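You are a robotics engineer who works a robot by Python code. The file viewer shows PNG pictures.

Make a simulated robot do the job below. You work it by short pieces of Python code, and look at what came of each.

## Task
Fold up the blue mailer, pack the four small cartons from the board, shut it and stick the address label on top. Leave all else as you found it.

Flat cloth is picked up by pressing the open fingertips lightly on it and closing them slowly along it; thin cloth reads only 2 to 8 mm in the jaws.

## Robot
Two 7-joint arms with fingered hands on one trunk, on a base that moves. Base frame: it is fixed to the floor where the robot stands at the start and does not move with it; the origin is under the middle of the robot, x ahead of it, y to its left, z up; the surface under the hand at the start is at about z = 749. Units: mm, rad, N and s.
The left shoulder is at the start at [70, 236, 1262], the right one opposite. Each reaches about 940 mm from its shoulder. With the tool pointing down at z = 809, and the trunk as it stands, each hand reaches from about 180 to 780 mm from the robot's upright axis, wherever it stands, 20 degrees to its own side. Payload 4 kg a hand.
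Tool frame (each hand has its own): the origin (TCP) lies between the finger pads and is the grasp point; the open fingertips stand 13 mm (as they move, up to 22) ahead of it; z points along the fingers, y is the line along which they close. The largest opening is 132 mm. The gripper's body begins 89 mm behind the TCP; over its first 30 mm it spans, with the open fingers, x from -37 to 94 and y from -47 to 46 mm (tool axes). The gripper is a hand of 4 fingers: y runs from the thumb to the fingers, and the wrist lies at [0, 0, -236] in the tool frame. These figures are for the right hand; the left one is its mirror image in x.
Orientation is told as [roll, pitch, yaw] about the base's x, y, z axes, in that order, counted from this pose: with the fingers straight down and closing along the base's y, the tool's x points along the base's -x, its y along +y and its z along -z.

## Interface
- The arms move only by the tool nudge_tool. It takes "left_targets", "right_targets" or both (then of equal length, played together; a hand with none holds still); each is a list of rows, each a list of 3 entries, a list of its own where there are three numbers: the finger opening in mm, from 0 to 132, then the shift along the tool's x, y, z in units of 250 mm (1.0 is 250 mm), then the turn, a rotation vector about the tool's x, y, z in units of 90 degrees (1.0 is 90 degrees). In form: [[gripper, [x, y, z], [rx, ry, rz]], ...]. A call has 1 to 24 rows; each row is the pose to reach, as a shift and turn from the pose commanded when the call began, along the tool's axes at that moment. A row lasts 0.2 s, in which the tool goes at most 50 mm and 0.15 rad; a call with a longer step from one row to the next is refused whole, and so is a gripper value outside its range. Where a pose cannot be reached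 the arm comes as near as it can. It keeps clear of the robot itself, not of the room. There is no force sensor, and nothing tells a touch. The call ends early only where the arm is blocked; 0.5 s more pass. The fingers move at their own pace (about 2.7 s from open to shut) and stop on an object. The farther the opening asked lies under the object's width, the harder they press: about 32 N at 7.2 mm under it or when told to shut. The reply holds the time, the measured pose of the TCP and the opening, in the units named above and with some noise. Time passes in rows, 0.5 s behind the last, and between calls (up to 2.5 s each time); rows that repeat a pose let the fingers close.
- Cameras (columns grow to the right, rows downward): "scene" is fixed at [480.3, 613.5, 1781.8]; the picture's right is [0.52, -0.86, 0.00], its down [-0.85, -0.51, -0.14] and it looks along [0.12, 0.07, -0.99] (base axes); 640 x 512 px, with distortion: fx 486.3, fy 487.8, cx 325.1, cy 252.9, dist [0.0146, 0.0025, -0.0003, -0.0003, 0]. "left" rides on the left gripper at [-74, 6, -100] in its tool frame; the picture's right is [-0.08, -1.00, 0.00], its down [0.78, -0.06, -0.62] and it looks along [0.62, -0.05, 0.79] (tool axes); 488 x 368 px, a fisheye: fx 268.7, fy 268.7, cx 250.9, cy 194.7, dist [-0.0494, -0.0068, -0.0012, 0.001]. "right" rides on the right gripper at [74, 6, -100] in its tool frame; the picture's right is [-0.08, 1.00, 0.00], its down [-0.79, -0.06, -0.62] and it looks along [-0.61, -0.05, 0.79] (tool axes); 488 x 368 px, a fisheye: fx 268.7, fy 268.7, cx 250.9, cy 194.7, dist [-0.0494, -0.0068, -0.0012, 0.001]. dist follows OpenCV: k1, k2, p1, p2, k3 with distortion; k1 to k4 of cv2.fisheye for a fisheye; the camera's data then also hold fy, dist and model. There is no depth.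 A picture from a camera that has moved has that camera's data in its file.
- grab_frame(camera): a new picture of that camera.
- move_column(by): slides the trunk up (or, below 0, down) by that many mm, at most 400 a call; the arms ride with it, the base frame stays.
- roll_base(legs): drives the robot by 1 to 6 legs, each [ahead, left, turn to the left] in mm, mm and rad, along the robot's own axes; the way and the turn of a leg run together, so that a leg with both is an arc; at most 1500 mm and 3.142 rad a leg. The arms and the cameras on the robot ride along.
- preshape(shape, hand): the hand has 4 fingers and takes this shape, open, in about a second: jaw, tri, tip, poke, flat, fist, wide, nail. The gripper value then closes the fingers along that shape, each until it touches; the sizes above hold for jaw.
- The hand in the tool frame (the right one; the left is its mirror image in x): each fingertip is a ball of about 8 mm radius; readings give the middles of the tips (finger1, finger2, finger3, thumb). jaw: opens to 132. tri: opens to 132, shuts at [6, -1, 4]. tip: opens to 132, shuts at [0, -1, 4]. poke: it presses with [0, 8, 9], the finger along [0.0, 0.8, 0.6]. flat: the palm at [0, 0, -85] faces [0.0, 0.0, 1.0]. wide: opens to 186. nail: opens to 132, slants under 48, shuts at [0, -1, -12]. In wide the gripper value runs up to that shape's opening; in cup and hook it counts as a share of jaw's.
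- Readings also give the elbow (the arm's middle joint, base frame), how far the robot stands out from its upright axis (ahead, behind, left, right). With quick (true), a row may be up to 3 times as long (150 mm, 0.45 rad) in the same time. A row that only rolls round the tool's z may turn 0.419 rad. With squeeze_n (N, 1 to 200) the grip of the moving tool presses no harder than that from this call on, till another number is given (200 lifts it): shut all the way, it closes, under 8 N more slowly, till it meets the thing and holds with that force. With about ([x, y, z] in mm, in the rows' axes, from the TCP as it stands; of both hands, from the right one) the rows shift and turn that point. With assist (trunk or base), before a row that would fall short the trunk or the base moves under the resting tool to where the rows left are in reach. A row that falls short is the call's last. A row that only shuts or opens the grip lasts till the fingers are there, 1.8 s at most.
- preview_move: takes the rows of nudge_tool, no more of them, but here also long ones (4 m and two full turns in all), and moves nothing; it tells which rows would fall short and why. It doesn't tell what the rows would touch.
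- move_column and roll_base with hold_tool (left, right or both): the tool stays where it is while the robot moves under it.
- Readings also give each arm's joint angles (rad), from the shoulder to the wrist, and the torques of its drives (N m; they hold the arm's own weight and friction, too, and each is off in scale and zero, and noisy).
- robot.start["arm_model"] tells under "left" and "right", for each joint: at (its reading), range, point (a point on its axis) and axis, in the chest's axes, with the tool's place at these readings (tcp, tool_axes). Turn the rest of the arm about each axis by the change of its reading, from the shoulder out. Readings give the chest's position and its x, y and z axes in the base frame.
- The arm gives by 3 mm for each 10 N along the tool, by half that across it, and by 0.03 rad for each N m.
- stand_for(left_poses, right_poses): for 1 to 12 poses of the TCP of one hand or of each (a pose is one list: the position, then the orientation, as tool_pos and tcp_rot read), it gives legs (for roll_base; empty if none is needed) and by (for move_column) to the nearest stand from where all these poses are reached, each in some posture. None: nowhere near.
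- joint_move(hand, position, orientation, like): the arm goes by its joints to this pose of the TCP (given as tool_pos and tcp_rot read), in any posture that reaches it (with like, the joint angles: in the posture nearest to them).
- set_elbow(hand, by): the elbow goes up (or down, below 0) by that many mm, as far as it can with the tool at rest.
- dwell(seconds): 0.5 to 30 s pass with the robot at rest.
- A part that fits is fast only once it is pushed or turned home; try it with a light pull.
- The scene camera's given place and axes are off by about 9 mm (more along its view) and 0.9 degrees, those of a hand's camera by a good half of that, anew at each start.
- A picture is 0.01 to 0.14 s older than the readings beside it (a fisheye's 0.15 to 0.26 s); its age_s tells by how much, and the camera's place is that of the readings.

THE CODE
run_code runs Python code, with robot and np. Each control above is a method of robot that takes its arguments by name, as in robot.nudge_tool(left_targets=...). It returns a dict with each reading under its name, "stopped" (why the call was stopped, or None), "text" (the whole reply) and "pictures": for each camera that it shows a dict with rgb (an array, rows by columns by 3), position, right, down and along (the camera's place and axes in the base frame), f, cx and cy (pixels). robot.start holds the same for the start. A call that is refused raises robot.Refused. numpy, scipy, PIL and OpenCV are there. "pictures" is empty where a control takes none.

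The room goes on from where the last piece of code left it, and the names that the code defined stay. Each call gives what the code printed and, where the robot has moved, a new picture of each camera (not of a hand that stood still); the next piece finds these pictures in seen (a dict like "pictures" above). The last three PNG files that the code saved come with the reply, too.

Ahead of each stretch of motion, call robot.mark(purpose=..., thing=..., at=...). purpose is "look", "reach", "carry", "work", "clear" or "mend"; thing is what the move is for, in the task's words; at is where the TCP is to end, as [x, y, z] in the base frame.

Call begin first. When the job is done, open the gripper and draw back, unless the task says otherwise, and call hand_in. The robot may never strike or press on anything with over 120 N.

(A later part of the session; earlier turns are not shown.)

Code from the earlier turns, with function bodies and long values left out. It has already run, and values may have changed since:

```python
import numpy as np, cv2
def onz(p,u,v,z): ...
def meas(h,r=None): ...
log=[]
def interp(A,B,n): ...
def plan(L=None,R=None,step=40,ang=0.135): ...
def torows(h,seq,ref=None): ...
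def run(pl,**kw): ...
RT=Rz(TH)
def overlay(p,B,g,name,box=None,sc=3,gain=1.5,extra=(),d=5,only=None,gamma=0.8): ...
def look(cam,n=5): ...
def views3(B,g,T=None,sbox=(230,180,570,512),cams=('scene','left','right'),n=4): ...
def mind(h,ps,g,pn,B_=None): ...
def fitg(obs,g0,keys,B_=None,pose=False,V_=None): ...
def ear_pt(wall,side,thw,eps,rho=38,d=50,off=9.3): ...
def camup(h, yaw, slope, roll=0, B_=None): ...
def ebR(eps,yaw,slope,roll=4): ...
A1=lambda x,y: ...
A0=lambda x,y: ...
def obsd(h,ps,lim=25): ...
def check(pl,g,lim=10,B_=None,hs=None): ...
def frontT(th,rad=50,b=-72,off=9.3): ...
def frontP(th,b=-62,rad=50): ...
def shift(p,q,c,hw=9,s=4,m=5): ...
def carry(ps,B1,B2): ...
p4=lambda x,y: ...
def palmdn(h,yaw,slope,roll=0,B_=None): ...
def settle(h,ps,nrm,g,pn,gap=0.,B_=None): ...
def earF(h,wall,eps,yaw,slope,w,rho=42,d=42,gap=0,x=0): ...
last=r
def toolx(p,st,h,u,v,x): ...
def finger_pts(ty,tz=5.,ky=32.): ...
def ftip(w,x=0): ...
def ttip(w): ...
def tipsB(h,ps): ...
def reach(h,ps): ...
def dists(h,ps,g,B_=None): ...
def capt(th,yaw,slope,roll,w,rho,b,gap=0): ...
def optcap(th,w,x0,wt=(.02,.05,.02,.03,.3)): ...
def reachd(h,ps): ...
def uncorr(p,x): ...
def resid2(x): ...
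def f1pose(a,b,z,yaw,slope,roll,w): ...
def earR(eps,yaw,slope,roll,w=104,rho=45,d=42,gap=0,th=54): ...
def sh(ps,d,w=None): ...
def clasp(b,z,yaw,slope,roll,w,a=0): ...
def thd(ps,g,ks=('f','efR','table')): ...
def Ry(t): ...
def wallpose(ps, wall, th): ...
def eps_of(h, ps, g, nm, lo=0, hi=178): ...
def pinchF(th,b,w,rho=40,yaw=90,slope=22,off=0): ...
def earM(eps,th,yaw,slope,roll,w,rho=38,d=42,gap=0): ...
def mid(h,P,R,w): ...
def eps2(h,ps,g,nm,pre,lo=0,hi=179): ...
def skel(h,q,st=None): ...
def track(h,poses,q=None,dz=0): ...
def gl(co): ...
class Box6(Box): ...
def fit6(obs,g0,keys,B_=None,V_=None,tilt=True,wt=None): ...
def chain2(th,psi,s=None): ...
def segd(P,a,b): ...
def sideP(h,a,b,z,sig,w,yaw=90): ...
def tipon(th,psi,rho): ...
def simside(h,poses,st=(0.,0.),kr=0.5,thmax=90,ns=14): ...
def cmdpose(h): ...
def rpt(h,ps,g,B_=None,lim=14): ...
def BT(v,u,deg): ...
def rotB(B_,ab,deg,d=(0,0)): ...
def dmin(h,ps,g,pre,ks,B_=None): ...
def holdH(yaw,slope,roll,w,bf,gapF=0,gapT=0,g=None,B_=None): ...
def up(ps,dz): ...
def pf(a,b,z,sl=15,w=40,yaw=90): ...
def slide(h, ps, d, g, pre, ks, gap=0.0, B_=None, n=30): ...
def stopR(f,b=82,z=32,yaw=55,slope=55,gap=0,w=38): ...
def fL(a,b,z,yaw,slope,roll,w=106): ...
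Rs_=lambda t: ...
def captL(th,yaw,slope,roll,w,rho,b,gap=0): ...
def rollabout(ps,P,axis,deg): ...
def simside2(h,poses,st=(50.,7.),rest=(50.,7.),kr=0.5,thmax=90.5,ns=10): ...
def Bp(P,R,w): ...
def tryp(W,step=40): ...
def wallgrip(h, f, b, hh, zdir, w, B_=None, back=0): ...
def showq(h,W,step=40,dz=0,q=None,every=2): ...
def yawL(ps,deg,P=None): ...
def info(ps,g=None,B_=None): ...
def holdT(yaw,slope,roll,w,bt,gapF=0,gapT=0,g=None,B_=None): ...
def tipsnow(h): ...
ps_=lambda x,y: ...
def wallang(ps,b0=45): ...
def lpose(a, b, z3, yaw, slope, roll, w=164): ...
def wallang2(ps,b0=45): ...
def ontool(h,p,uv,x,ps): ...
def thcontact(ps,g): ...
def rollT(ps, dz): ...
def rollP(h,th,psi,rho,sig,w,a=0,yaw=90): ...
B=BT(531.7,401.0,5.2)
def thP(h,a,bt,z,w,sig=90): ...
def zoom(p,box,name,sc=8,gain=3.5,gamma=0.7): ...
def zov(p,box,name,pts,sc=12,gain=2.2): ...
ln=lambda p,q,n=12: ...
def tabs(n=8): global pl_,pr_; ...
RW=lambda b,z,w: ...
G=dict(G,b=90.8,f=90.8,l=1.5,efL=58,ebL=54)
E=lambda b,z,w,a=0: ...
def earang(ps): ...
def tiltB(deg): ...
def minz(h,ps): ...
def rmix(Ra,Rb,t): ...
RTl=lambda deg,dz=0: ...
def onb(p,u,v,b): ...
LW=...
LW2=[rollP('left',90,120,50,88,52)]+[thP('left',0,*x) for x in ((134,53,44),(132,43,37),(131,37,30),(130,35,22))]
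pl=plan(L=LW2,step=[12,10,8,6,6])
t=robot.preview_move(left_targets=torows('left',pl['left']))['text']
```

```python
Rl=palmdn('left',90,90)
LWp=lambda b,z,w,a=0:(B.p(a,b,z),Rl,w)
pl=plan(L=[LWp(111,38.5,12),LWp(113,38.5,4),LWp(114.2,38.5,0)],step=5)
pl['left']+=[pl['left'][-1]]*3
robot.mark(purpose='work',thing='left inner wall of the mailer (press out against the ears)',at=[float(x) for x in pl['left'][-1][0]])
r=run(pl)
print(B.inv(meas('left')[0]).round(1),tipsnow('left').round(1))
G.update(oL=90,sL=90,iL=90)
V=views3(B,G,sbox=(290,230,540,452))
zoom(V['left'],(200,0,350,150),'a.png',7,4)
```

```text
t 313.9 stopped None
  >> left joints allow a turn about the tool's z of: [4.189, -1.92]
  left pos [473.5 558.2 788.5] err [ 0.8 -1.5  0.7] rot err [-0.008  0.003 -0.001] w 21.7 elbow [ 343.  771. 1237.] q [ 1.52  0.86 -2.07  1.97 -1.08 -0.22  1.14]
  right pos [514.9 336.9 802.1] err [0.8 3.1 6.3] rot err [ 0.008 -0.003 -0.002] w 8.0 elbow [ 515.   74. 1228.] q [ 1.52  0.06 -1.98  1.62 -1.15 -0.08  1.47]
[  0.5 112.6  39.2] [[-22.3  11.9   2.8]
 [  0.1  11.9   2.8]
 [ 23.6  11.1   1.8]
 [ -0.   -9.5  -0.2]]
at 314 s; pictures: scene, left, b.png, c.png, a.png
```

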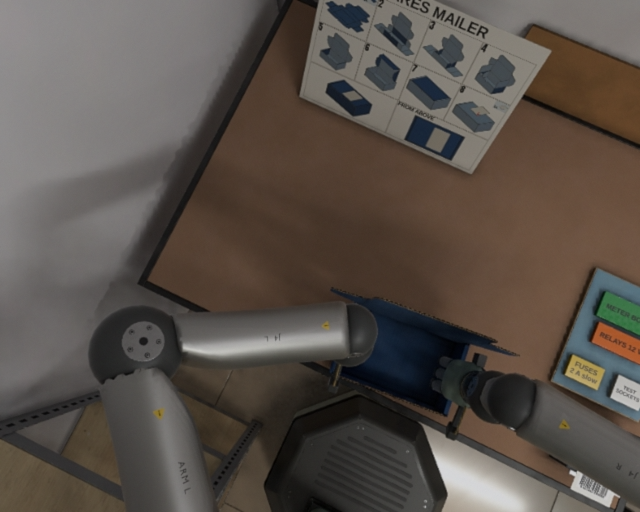

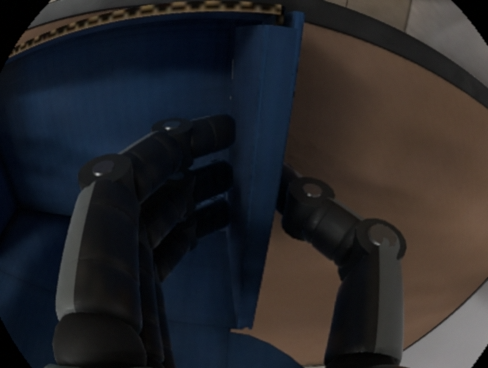

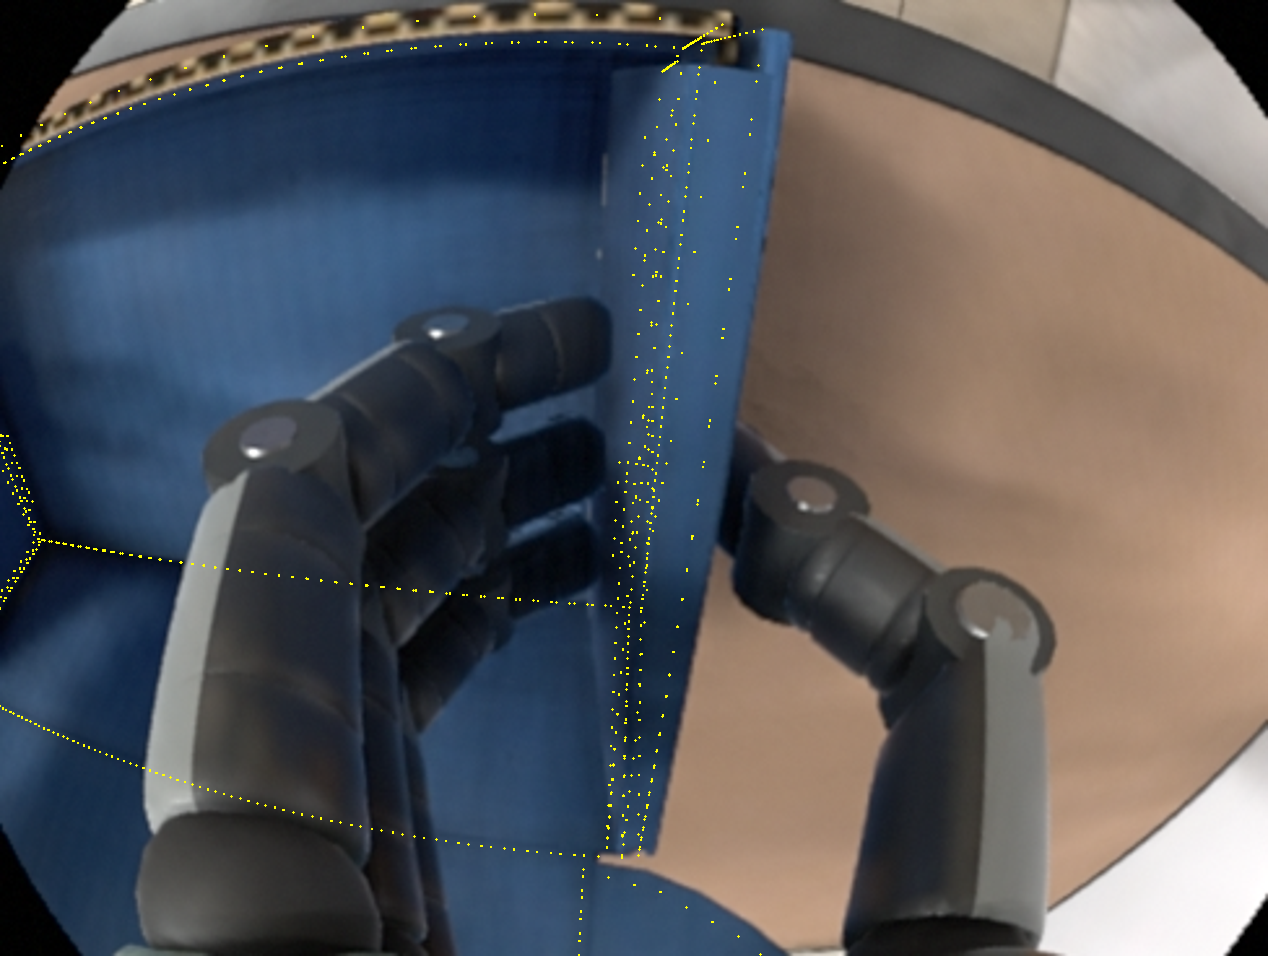

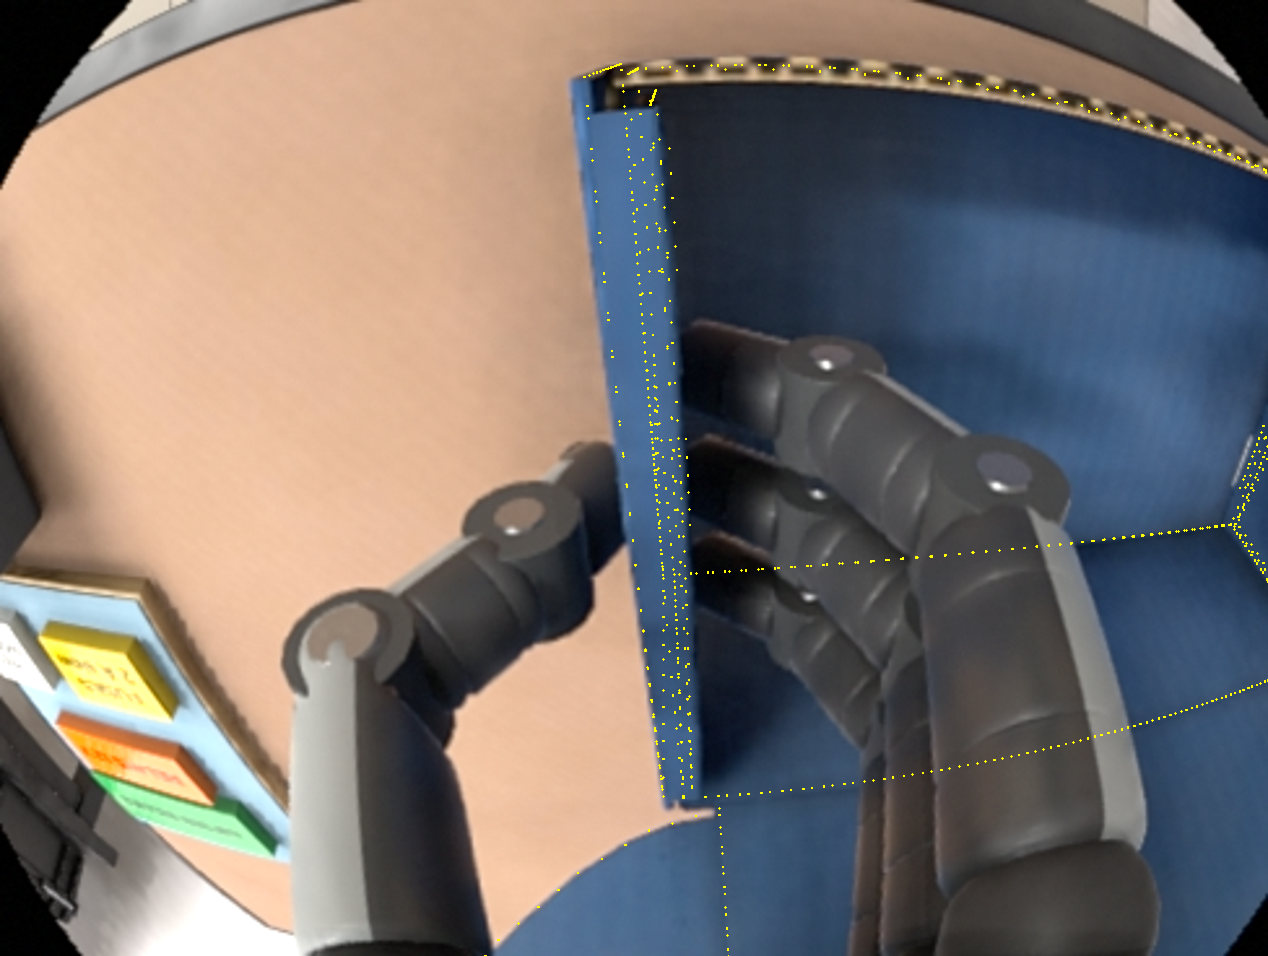

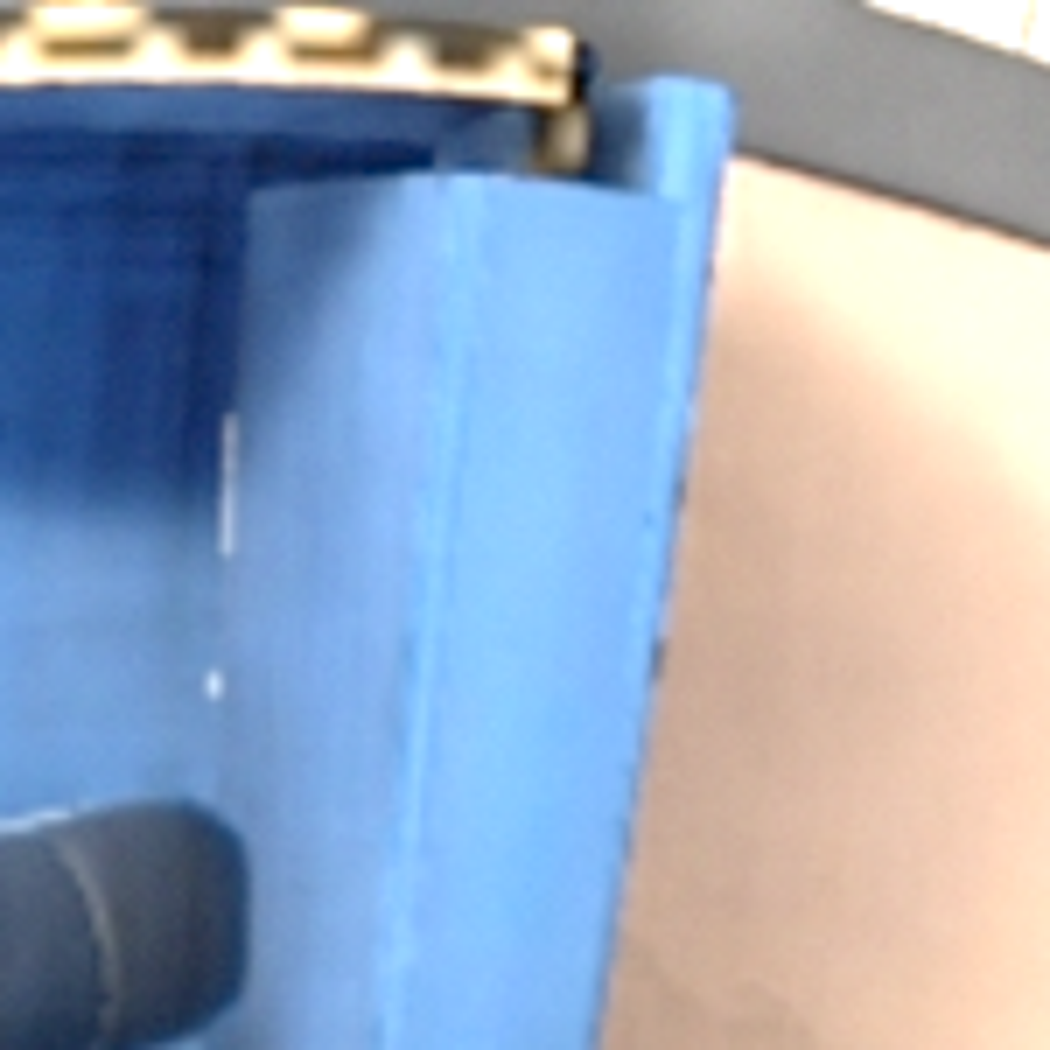

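```python
pL=look('left',8); pR=look('right',8)
for z in (2.7,5):
    print(z,B.inv(onz(pL,200+228/7,480/7,749.3+z)).round(1),B.inv(onz(pL,200+213/7,685/7,749.3+z)).round(1),'corner',B.inv(onz(pL,200+250/7,195/7,749.3+z+3)).round(1))
for nm,(x,y) in dict(outer_top_out=(735,110),outer_top_in=(655,100),strip_in=(440,180),fw=(572,60)).items():
    print(nm,[B.inv(onz(pL,200+x/7,y/7,749.3+z)).round(1) for z in (74,77,80)])
zoom(pR,(440,130,488,230),'b.png',10,5)
zoom(pL,(200,0,330,368),'a.png',3,5)
print(B.inv(pL['position']).round(1), last['left_fingertips'])
```

```text
2.7 [-43.2 102.7   2.7] [-27.2 102.6   2.7] corner [-65.  102.8   5.7]
5 [-43.6 102.8   5. ] [-27.9 102.7   5. ] corner [-65.  102.9   8. ]
outer_top_out [array([-71.9, 121.3,  74. ]), array([-71.7, 120.7,  77. ]), array([-71.5, 120.1,  80. ])]
outer_top_in [array([-71.7, 118.7,  74. ]), array([-71.6, 118.2,  77. ]), array([-71.4, 117.8,  80. ])]
strip_in [array([-67.9, 112.1,  74. ]), array([-67.9, 112. ,  77. ]), array([-68. , 111.9,  80. ])]
fw [array([-72.8, 115.9,  74. ]), array([-72.6, 115.6,  77. ]), array([-72.4, 115.3,  80. ])]
[-68.6 109.3 136.5] [[-22.7, 18.2, 4.3], [0.5, 17.8, 4.2], [23.1, 17.8, 4.4], [0.8, -16.5, 1.9]]
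at 314 s; pictures: b.png, a.png
```

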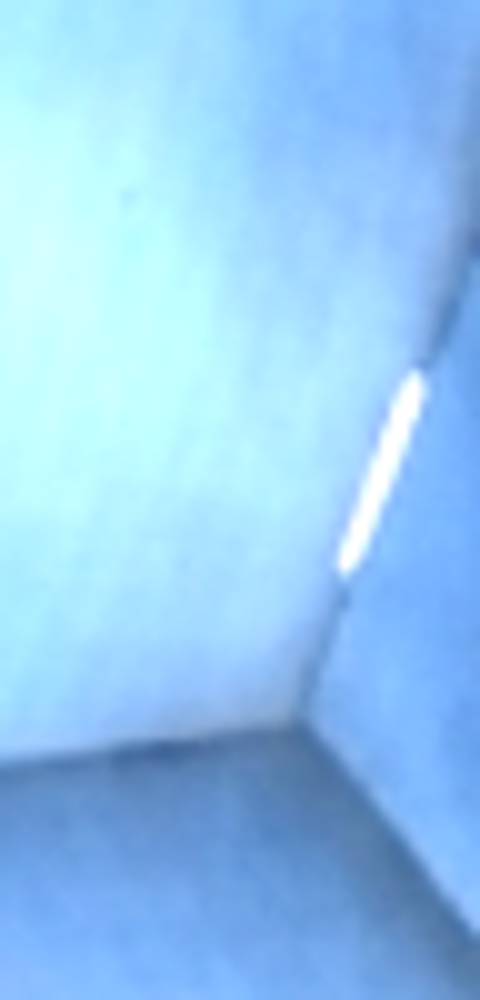

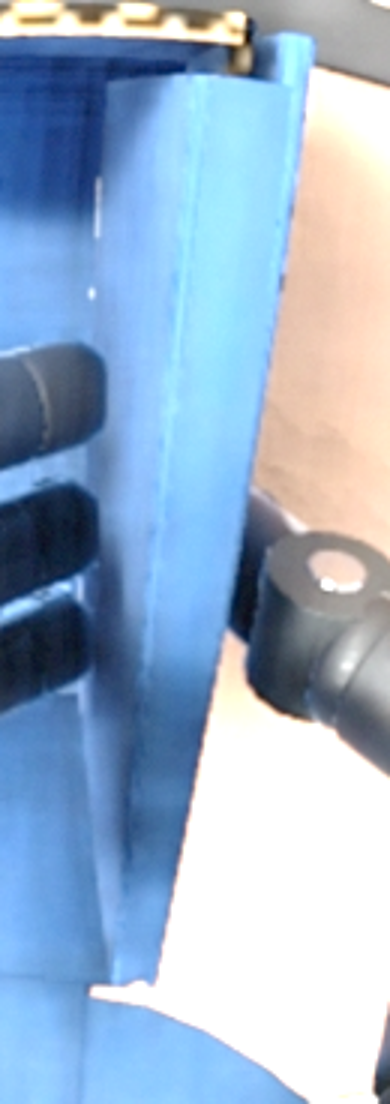

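```python
r_=robot.grab_frame(camera='left'); print([k for k in r_.keys()]); print(r_['text'][:900])
print(tipsnow('left').round(1))
for z in (33,36,40): print(z,B.inv(onz(pL,612/2.6,335/2.6,749.3+z)).round(1),B.inv(onz(pL,604/2.6,460/2.6,749.3+z)).round(1))
for r0 in log[-3:]: print(r0['time_s'],r0['left_width'],r0['left_fingertips'])
```

```text
['stopped', 'text', 'taken', 'pictures']
taken
[[-22.3  11.9   2.8]
 [  0.1  11.9   2.8]
 [ 23.6  11.1   1.8]
 [ -0.   -9.5  -0.2]]
33 [-22.9 106.9  33. ] [  1.5 106.9  33. ]
36 [-24.3 107.   36. ] [ -0.5 106.9  36. ]
40 [-26.  107.1  40. ] [ -3.2 107.   40. ]
309.6 53.5 [[-23.6, 35.1, 4.5], [-0.4, 36.3, 5.0], [23.6, 37.4, 5.3], [-0.5, -36.7, 3.9]]
311.9 28.9 [[-22.9, 21.5, 4.7], [-0.1, 22.2, 4.0], [22.5, 20.7, 3.8], [-0.3, -19.6, 1.6]]
313.9 21.7 [[-22.7, 18.2, 4.3], [0.5, 17.8, 4.2], [23.1, 17.8, 4.4], [0.8, -16.5, 1.9]]
at 314 s; pictures: scene
```

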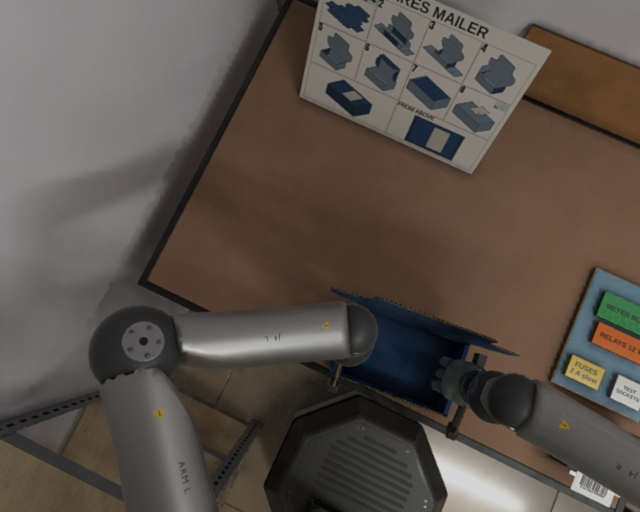

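```python
W=[LWp(112.5,38.5,18),LWp(110.5,33,18),LWp(110.5,23.5,18)]
print(rpt('left',W[-1],G,lim=12), minz('left',W[-1]), obsd('left',W[-1]))
rows=[LWp(113,38.5,18),LWp(111,38.5,18),LWp(110.5,31,18),LWp(110.5,23.5,18),LWp(112,23.5,0),LWp(113.5,24,0),LWp(114.5,24.5,0),LWp(114.5,24.5,0),LWp(114.5,24.5,0)]
robot.mark(purpose='work',thing='left inner wall of the mailer (press its foot out to the slots)',at=[float(x) for x in rows[-1][0]])
r=run({'left':rows})
print(B.inv(meas('left')[0]).round(1),tipsnow('left').round(1))
pL=look('left',8); pR=look('right',8)
zoom(pR,(440,130,488,230),'b.png',10,5)
zoom(pL,(200,0,350,150),'a.png',7,4)
overlay(pL,B,G,'c.png',sc=2.6,gain=1.6)
```

```text
thtip/oL:2 thtip/efL:6 thtip/ebL:6 f1tip/base:8 f1tip/iL:9 f1tip/table:10 ('f1tip', 10.5) 
t 316.6 stopped None
  >> left joints allow a turn about the tool's z of: [4.189, -1.92]
  left pos [472.7 557.6 774.2] err [ 0.  -2.4  0.4] rot err [-0.008  0.003 -0.003] w 8.9 elbow [ 345.  770. 1232.] q [ 1.49  0.85 -2.08  1.94 -1.05 -0.24  1.12]
  right pos [515.  335.5 802.6] err [0.9 1.7 6.8] rot err [ 0.008 -0.003 -0.001] w 8.0 elbow [ 514.   78. 1234.] q [ 1.52  0.06 -1.98  1.62 -1.15 -0.08  1.47]
[ -0.4 112.1  24.9] [[-22.5   8.1   4.8]
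 [  0.    7.1   4.8]
 [ 23.4   7.3   4.8]
 [  0.7 -13.1   1.8]]
at 317 s; pictures: scene, left, b.png, a.png, c.png
```

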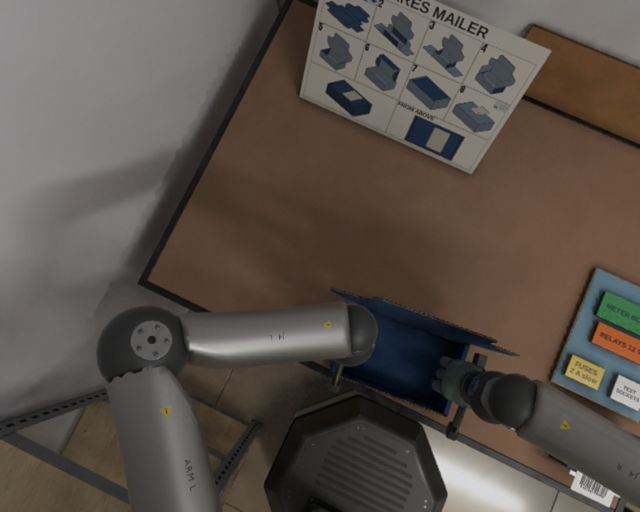

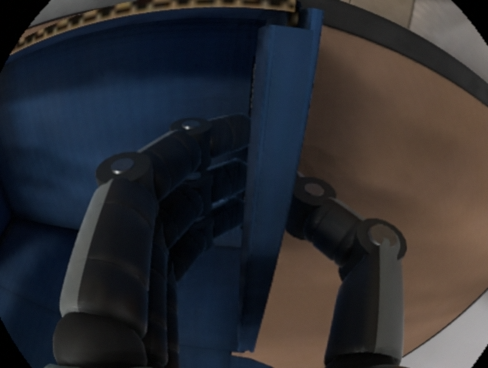

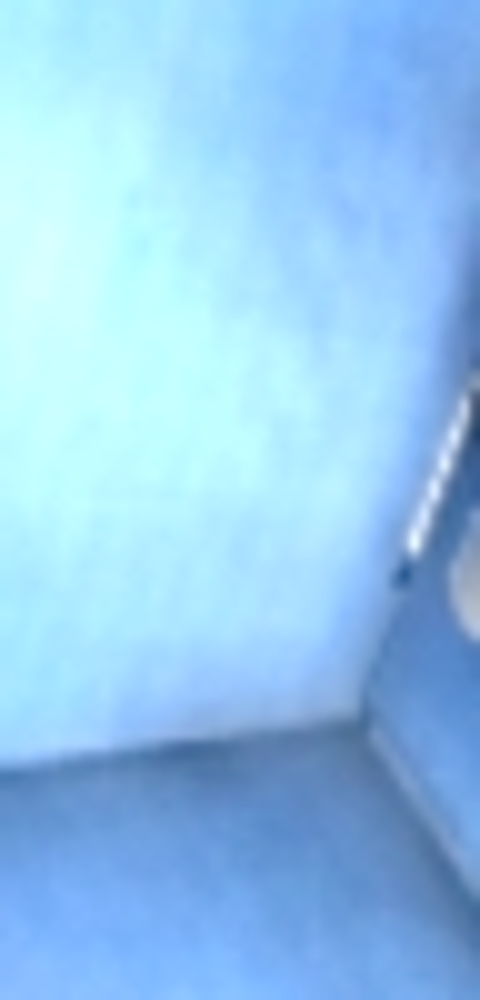

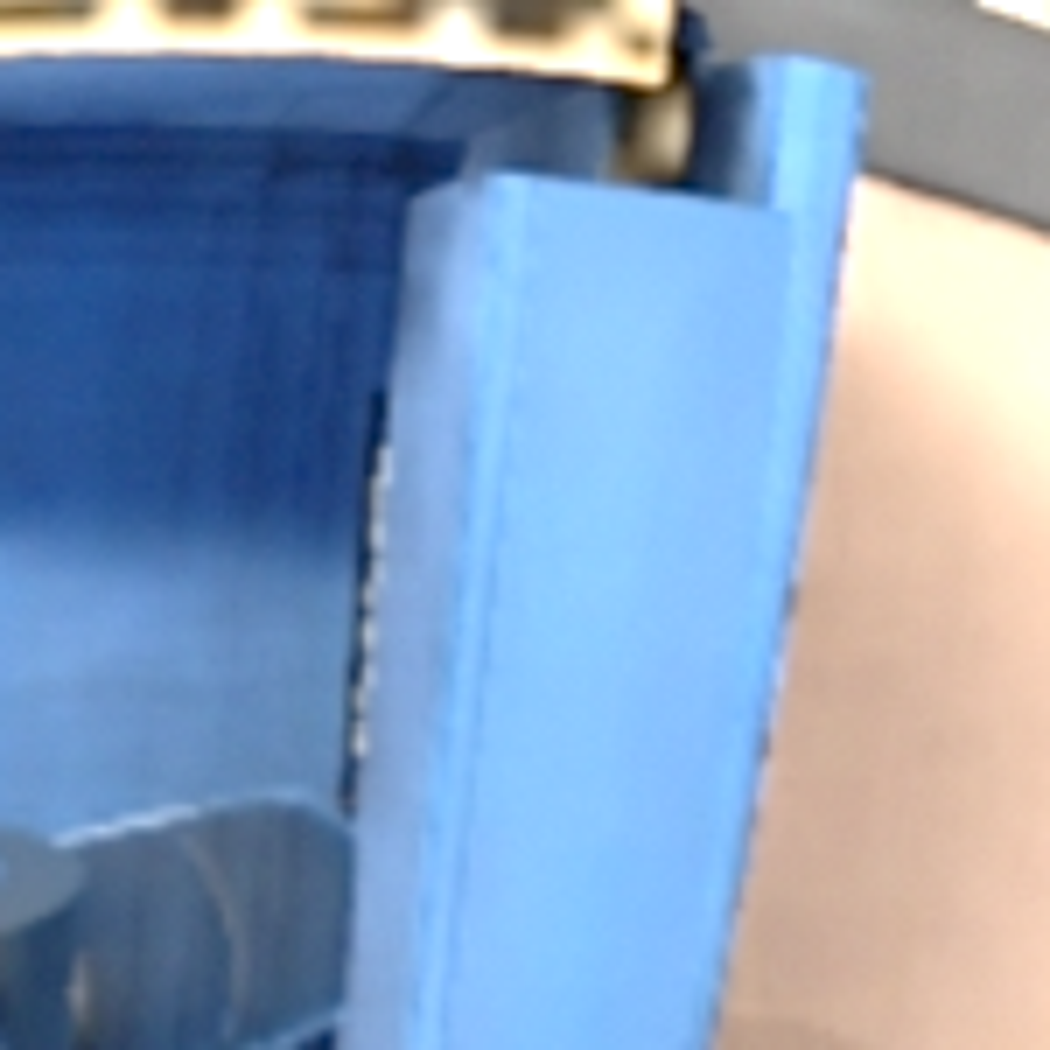

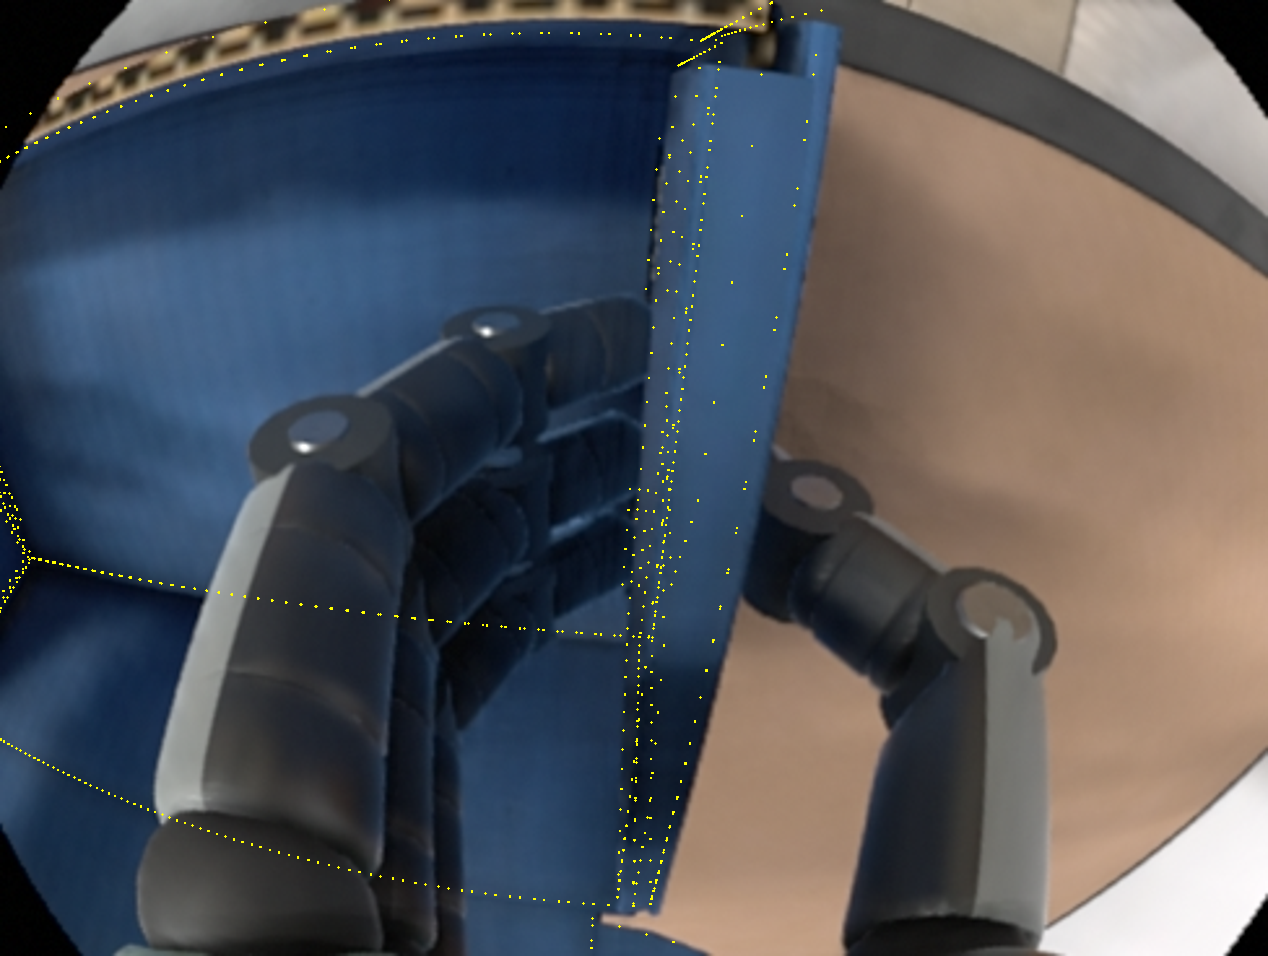

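```python
r=run({'left':[LWp(114,23.5,0),LWp(114,23,0),LWp(114,23,0),LWp(114,23,0)]},squeeze_n=8)
print(B.inv(meas('left')[0]).round(1),tipsnow('left').round(1))
pL=look('left',8); pR=look('right',8)
zoom(pR,(440,130,488,230),'b.png',10,5)
zoom(pL,(200,0,350,150),'a.png',7,4)
```

```text
t 318.1 stopped None
  >> left joints allow a turn about the tool's z of: [4.189, -1.92]
  left pos [472.7 557.3 774.1] err [-0.1 -2.2  1.8] rot err [-0.006  0.003 -0.003] w 7.2 elbow [ 345.  768. 1229.] q [ 1.49  0.85 -2.08  1.94 -1.05 -0.24  1.12]
  right pos [514.9 335.7 802.6] err [0.8 1.9 6.8] rot err [ 0.004 -0.002 -0.001] w 8.1 elbow [ 514.   78. 1234.] q [ 1.52  0.06 -1.98  1.62 -1.15 -0.08  1.47]
[ -0.5 111.9  24.8] [[-22.7   8.6   5.3]
 [  0.8   7.8   5.3]
 [ 23.2   7.8   5.3]
 [  0.9 -14.6   3.3]]
at 318 s; pictures: scene, b.png, a.png
```

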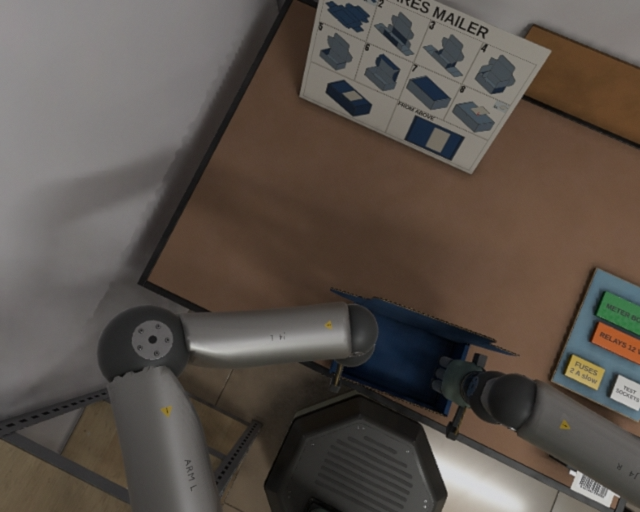

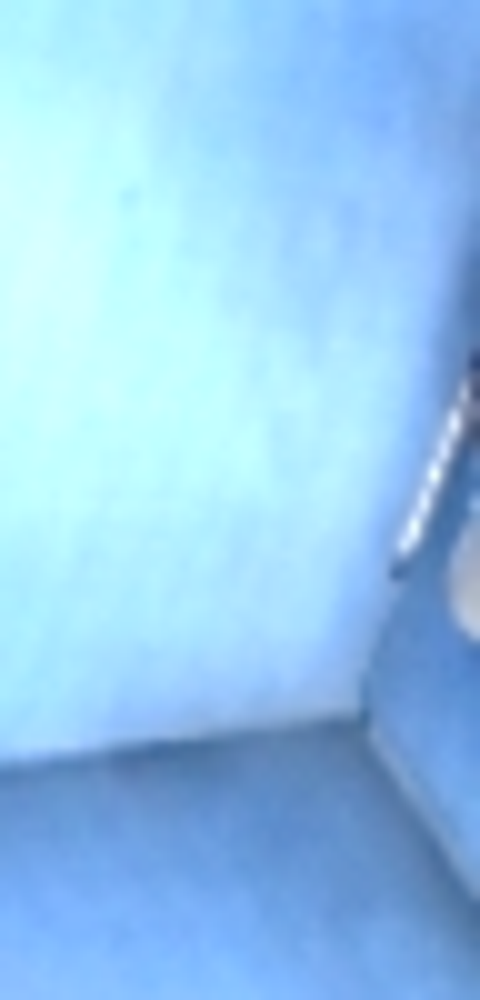

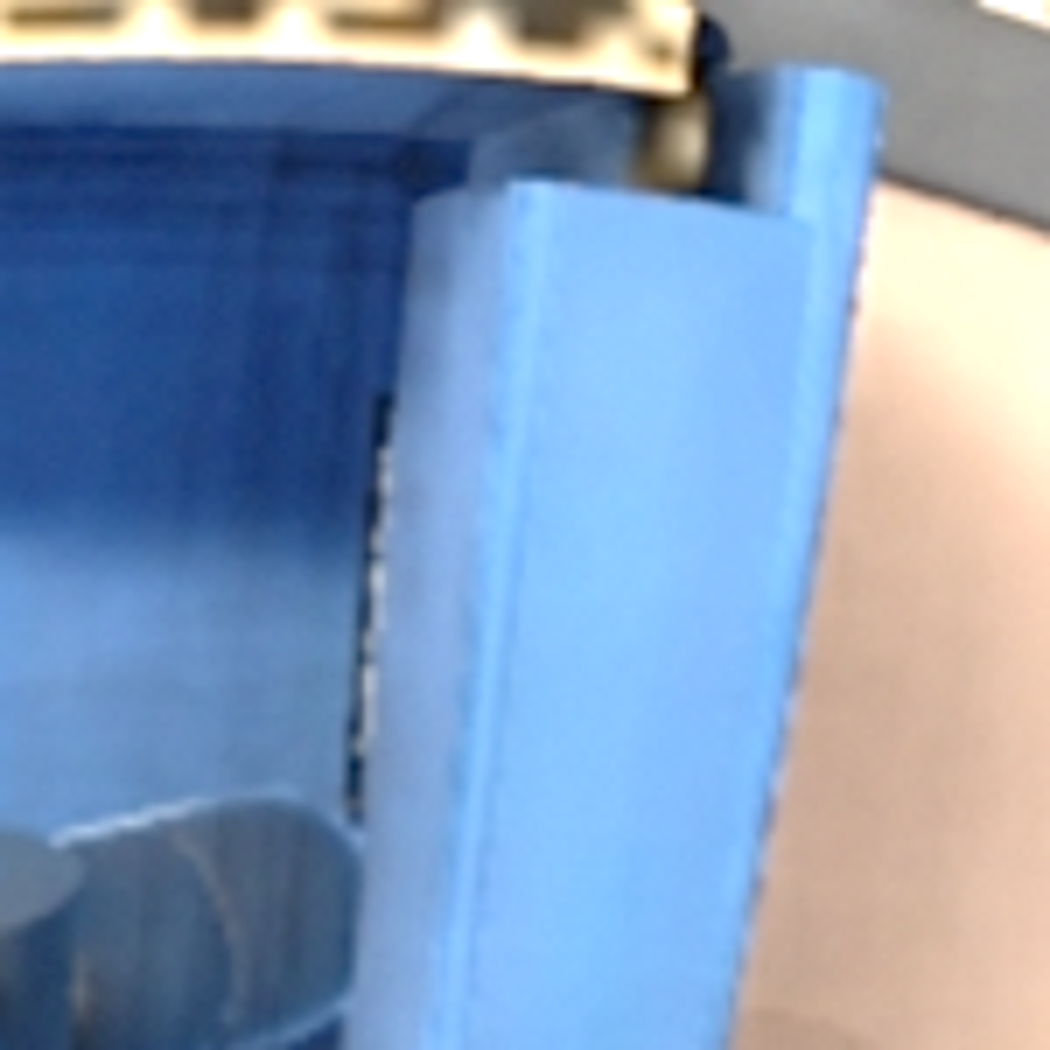

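```python
r=run({'left':[LWp(113.5,20,0),LWp(113.5,18.5,0)]})
pR1=look('right',6)
rows=[LWp(113.5,21,24)]+[LWp(113.5,21,24)]+[LWp(113.5,40,24),LWp(114,70,24),LWp(118,94,24),LWp(134,99,24)]
print([rpt('left',x,G,lim=6) for x in interp(rows[3],rows[4],3)+interp(rows[4],rows[5],3)])
r=run({'left':rows},squeeze_n=200)
pL=look('left',8); pR=look('right',8)
zoom(pR1,(440,130,488,230),'a.png',10,5)
zoom(pR,(440,130,488,230),'b.png',10,5)
overlay(pL,B,G,'c.png',sc=2.6,gain=2.2)
```

```text
t 318.7 stopped None
  >> left joints allow a turn about the tool's z of: [4.189, -1.92]
  left pos [473.9 558.3 772.9] err [ 1.  -0.7  5.1] rot err [-0.003 -0.001 -0.002] w 8.3 elbow [ 348.  770. 1230.] q [ 1.49  0.84 -2.08  1.94 -1.05 -0.25  1.12]
  right pos [514.9 335.6 802.6] err [0.8 1.8 6.8] rot err [ 0.008 -0.004 -0.001] w 8.1 elbow [ 514.   77. 1233.] q [ 1.52  0.06 -1.98  1.61 -1.15 -0.08  1.47]
['', '', '', '', '', '']
t 320.9 stopped None
  >> left joints allow a turn about the tool's z of: [4.189, -1.745]
  left pos [469.2 578.2 848.4] err [ 0.  -1.   0.1] rot err [-0.004  0.003  0.   ] w 24.2 elbow [ 317.  791. 1270.] q [ 1.67  0.96 -2.05  2.09 -1.2  -0.13  1.17]
  right pos [514.9 335.7 802.5] err [0.8 1.9 6.7] rot err [ 0.006 -0.002 -0.001] w 7.5 elbow [ 515.   76. 1230.] q [ 1.52  0.07 -1.98  1.62 -1.16 -0.08  1.48]
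at 321 s; pictures: scene, left, a.png, b.png, c.png
```

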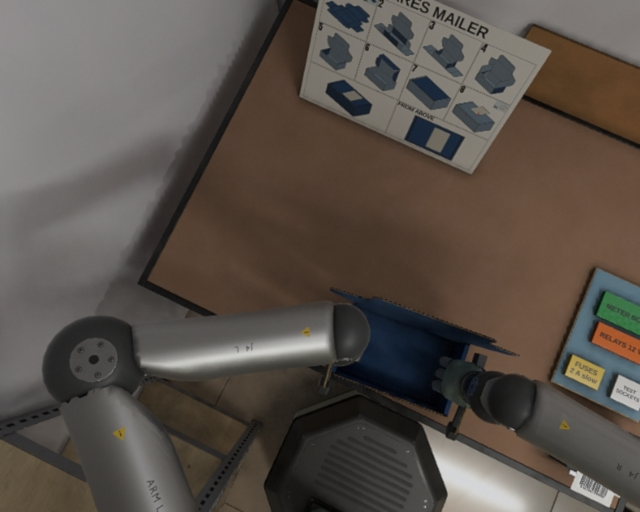

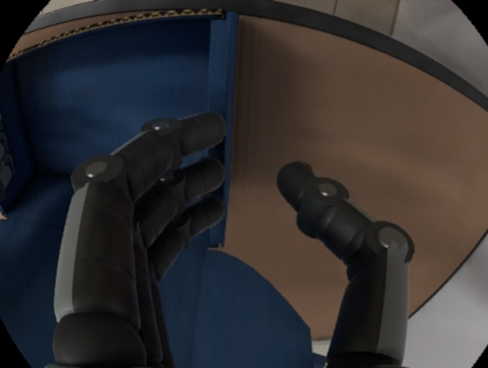

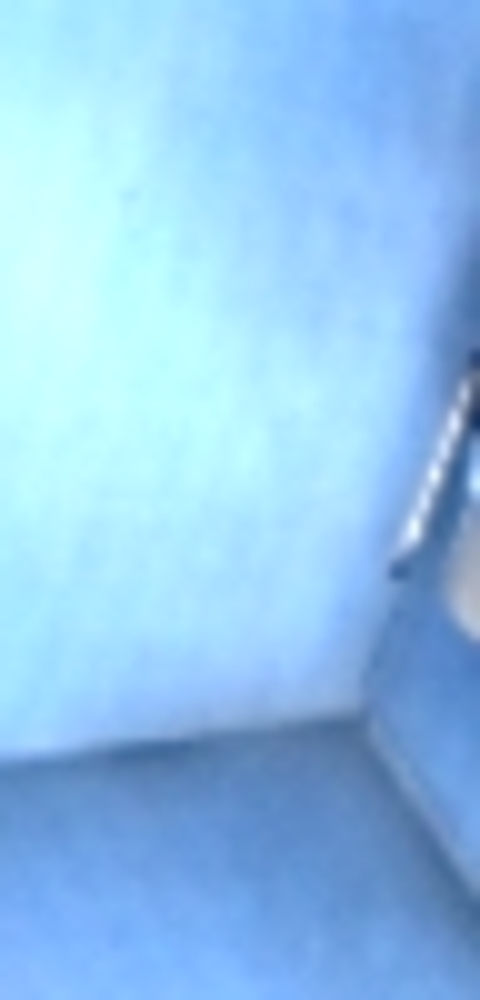

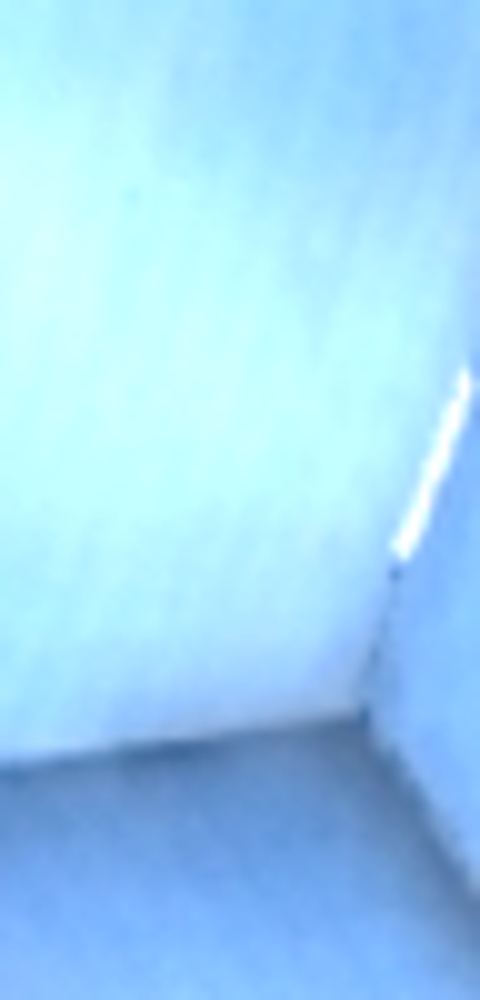

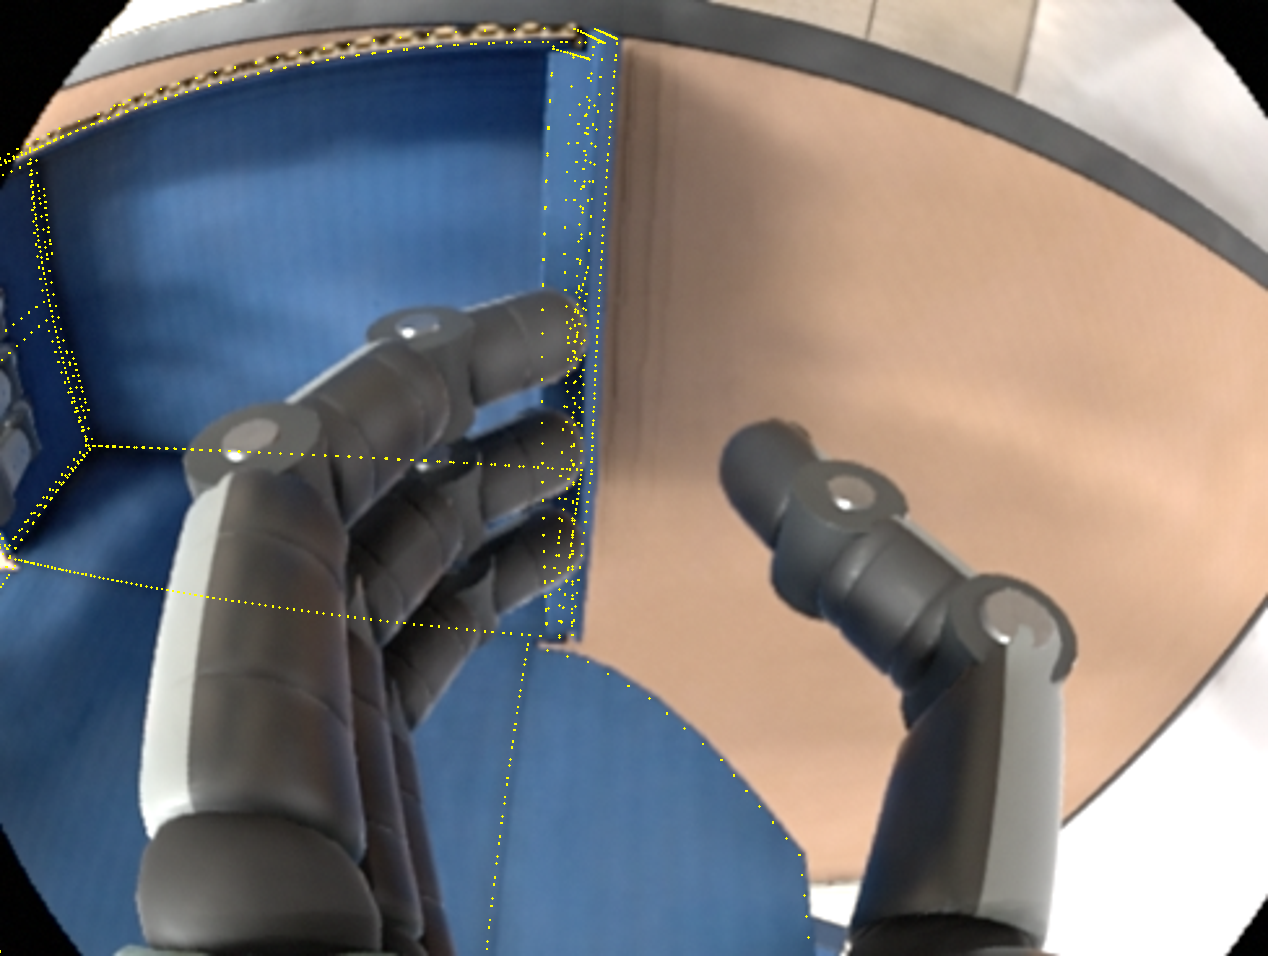

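```python
rows=[LWp(135.5,92,24),LWp(135.5,87,24),LWp(135.5,83.5,24),LWp(135.5,81,24),LWp(135.5,81,24)]
robot.mark(purpose='work',thing='top of the left double wall (press the tabs into their slots)',at=[float(x) for x in rows[-1][0]])
r=run({'left':rows})
print(B.inv(meas('left')[0]).round(1),tipsnow('left').round(1))
pL=look('left',8); pR=look('right',8)
zoom(pR,(440,130,488,230),'b.png',10,5)
overlay(pL,B,G,'c.png',sc=2.6,gain=2.2)
```

```text
t 322.6 stopped None
  >> left joints allow a turn about the tool's z of: [4.189, -1.92]
  left pos [469.6 578.5 840.2] err [ 0.7 -2.1  9.9] rot err [-0.02  -0.006 -0.004] w 24.1 elbow [ 316.  798. 1263.] q [ 1.65  0.97 -2.04  2.07 -1.17 -0.14  1.13]
  right pos [514.8 335.7 802.7] err [0.7 1.9 6.9] rot err [ 0.008 -0.008 -0.003] w 7.4 elbow [ 512.   75. 1230.] q [ 1.52  0.06 -1.98  1.62 -1.15 -0.08  1.47]
[  0.3 133.3  90.9] [[-23.   20.8   5.3]
 [  0.5  20.1   5.3]
 [ 24.   19.3   5.3]
 [  1.  -21.5   4.3]]
at 323 s; pictures: scene, left, b.png, c.png
```

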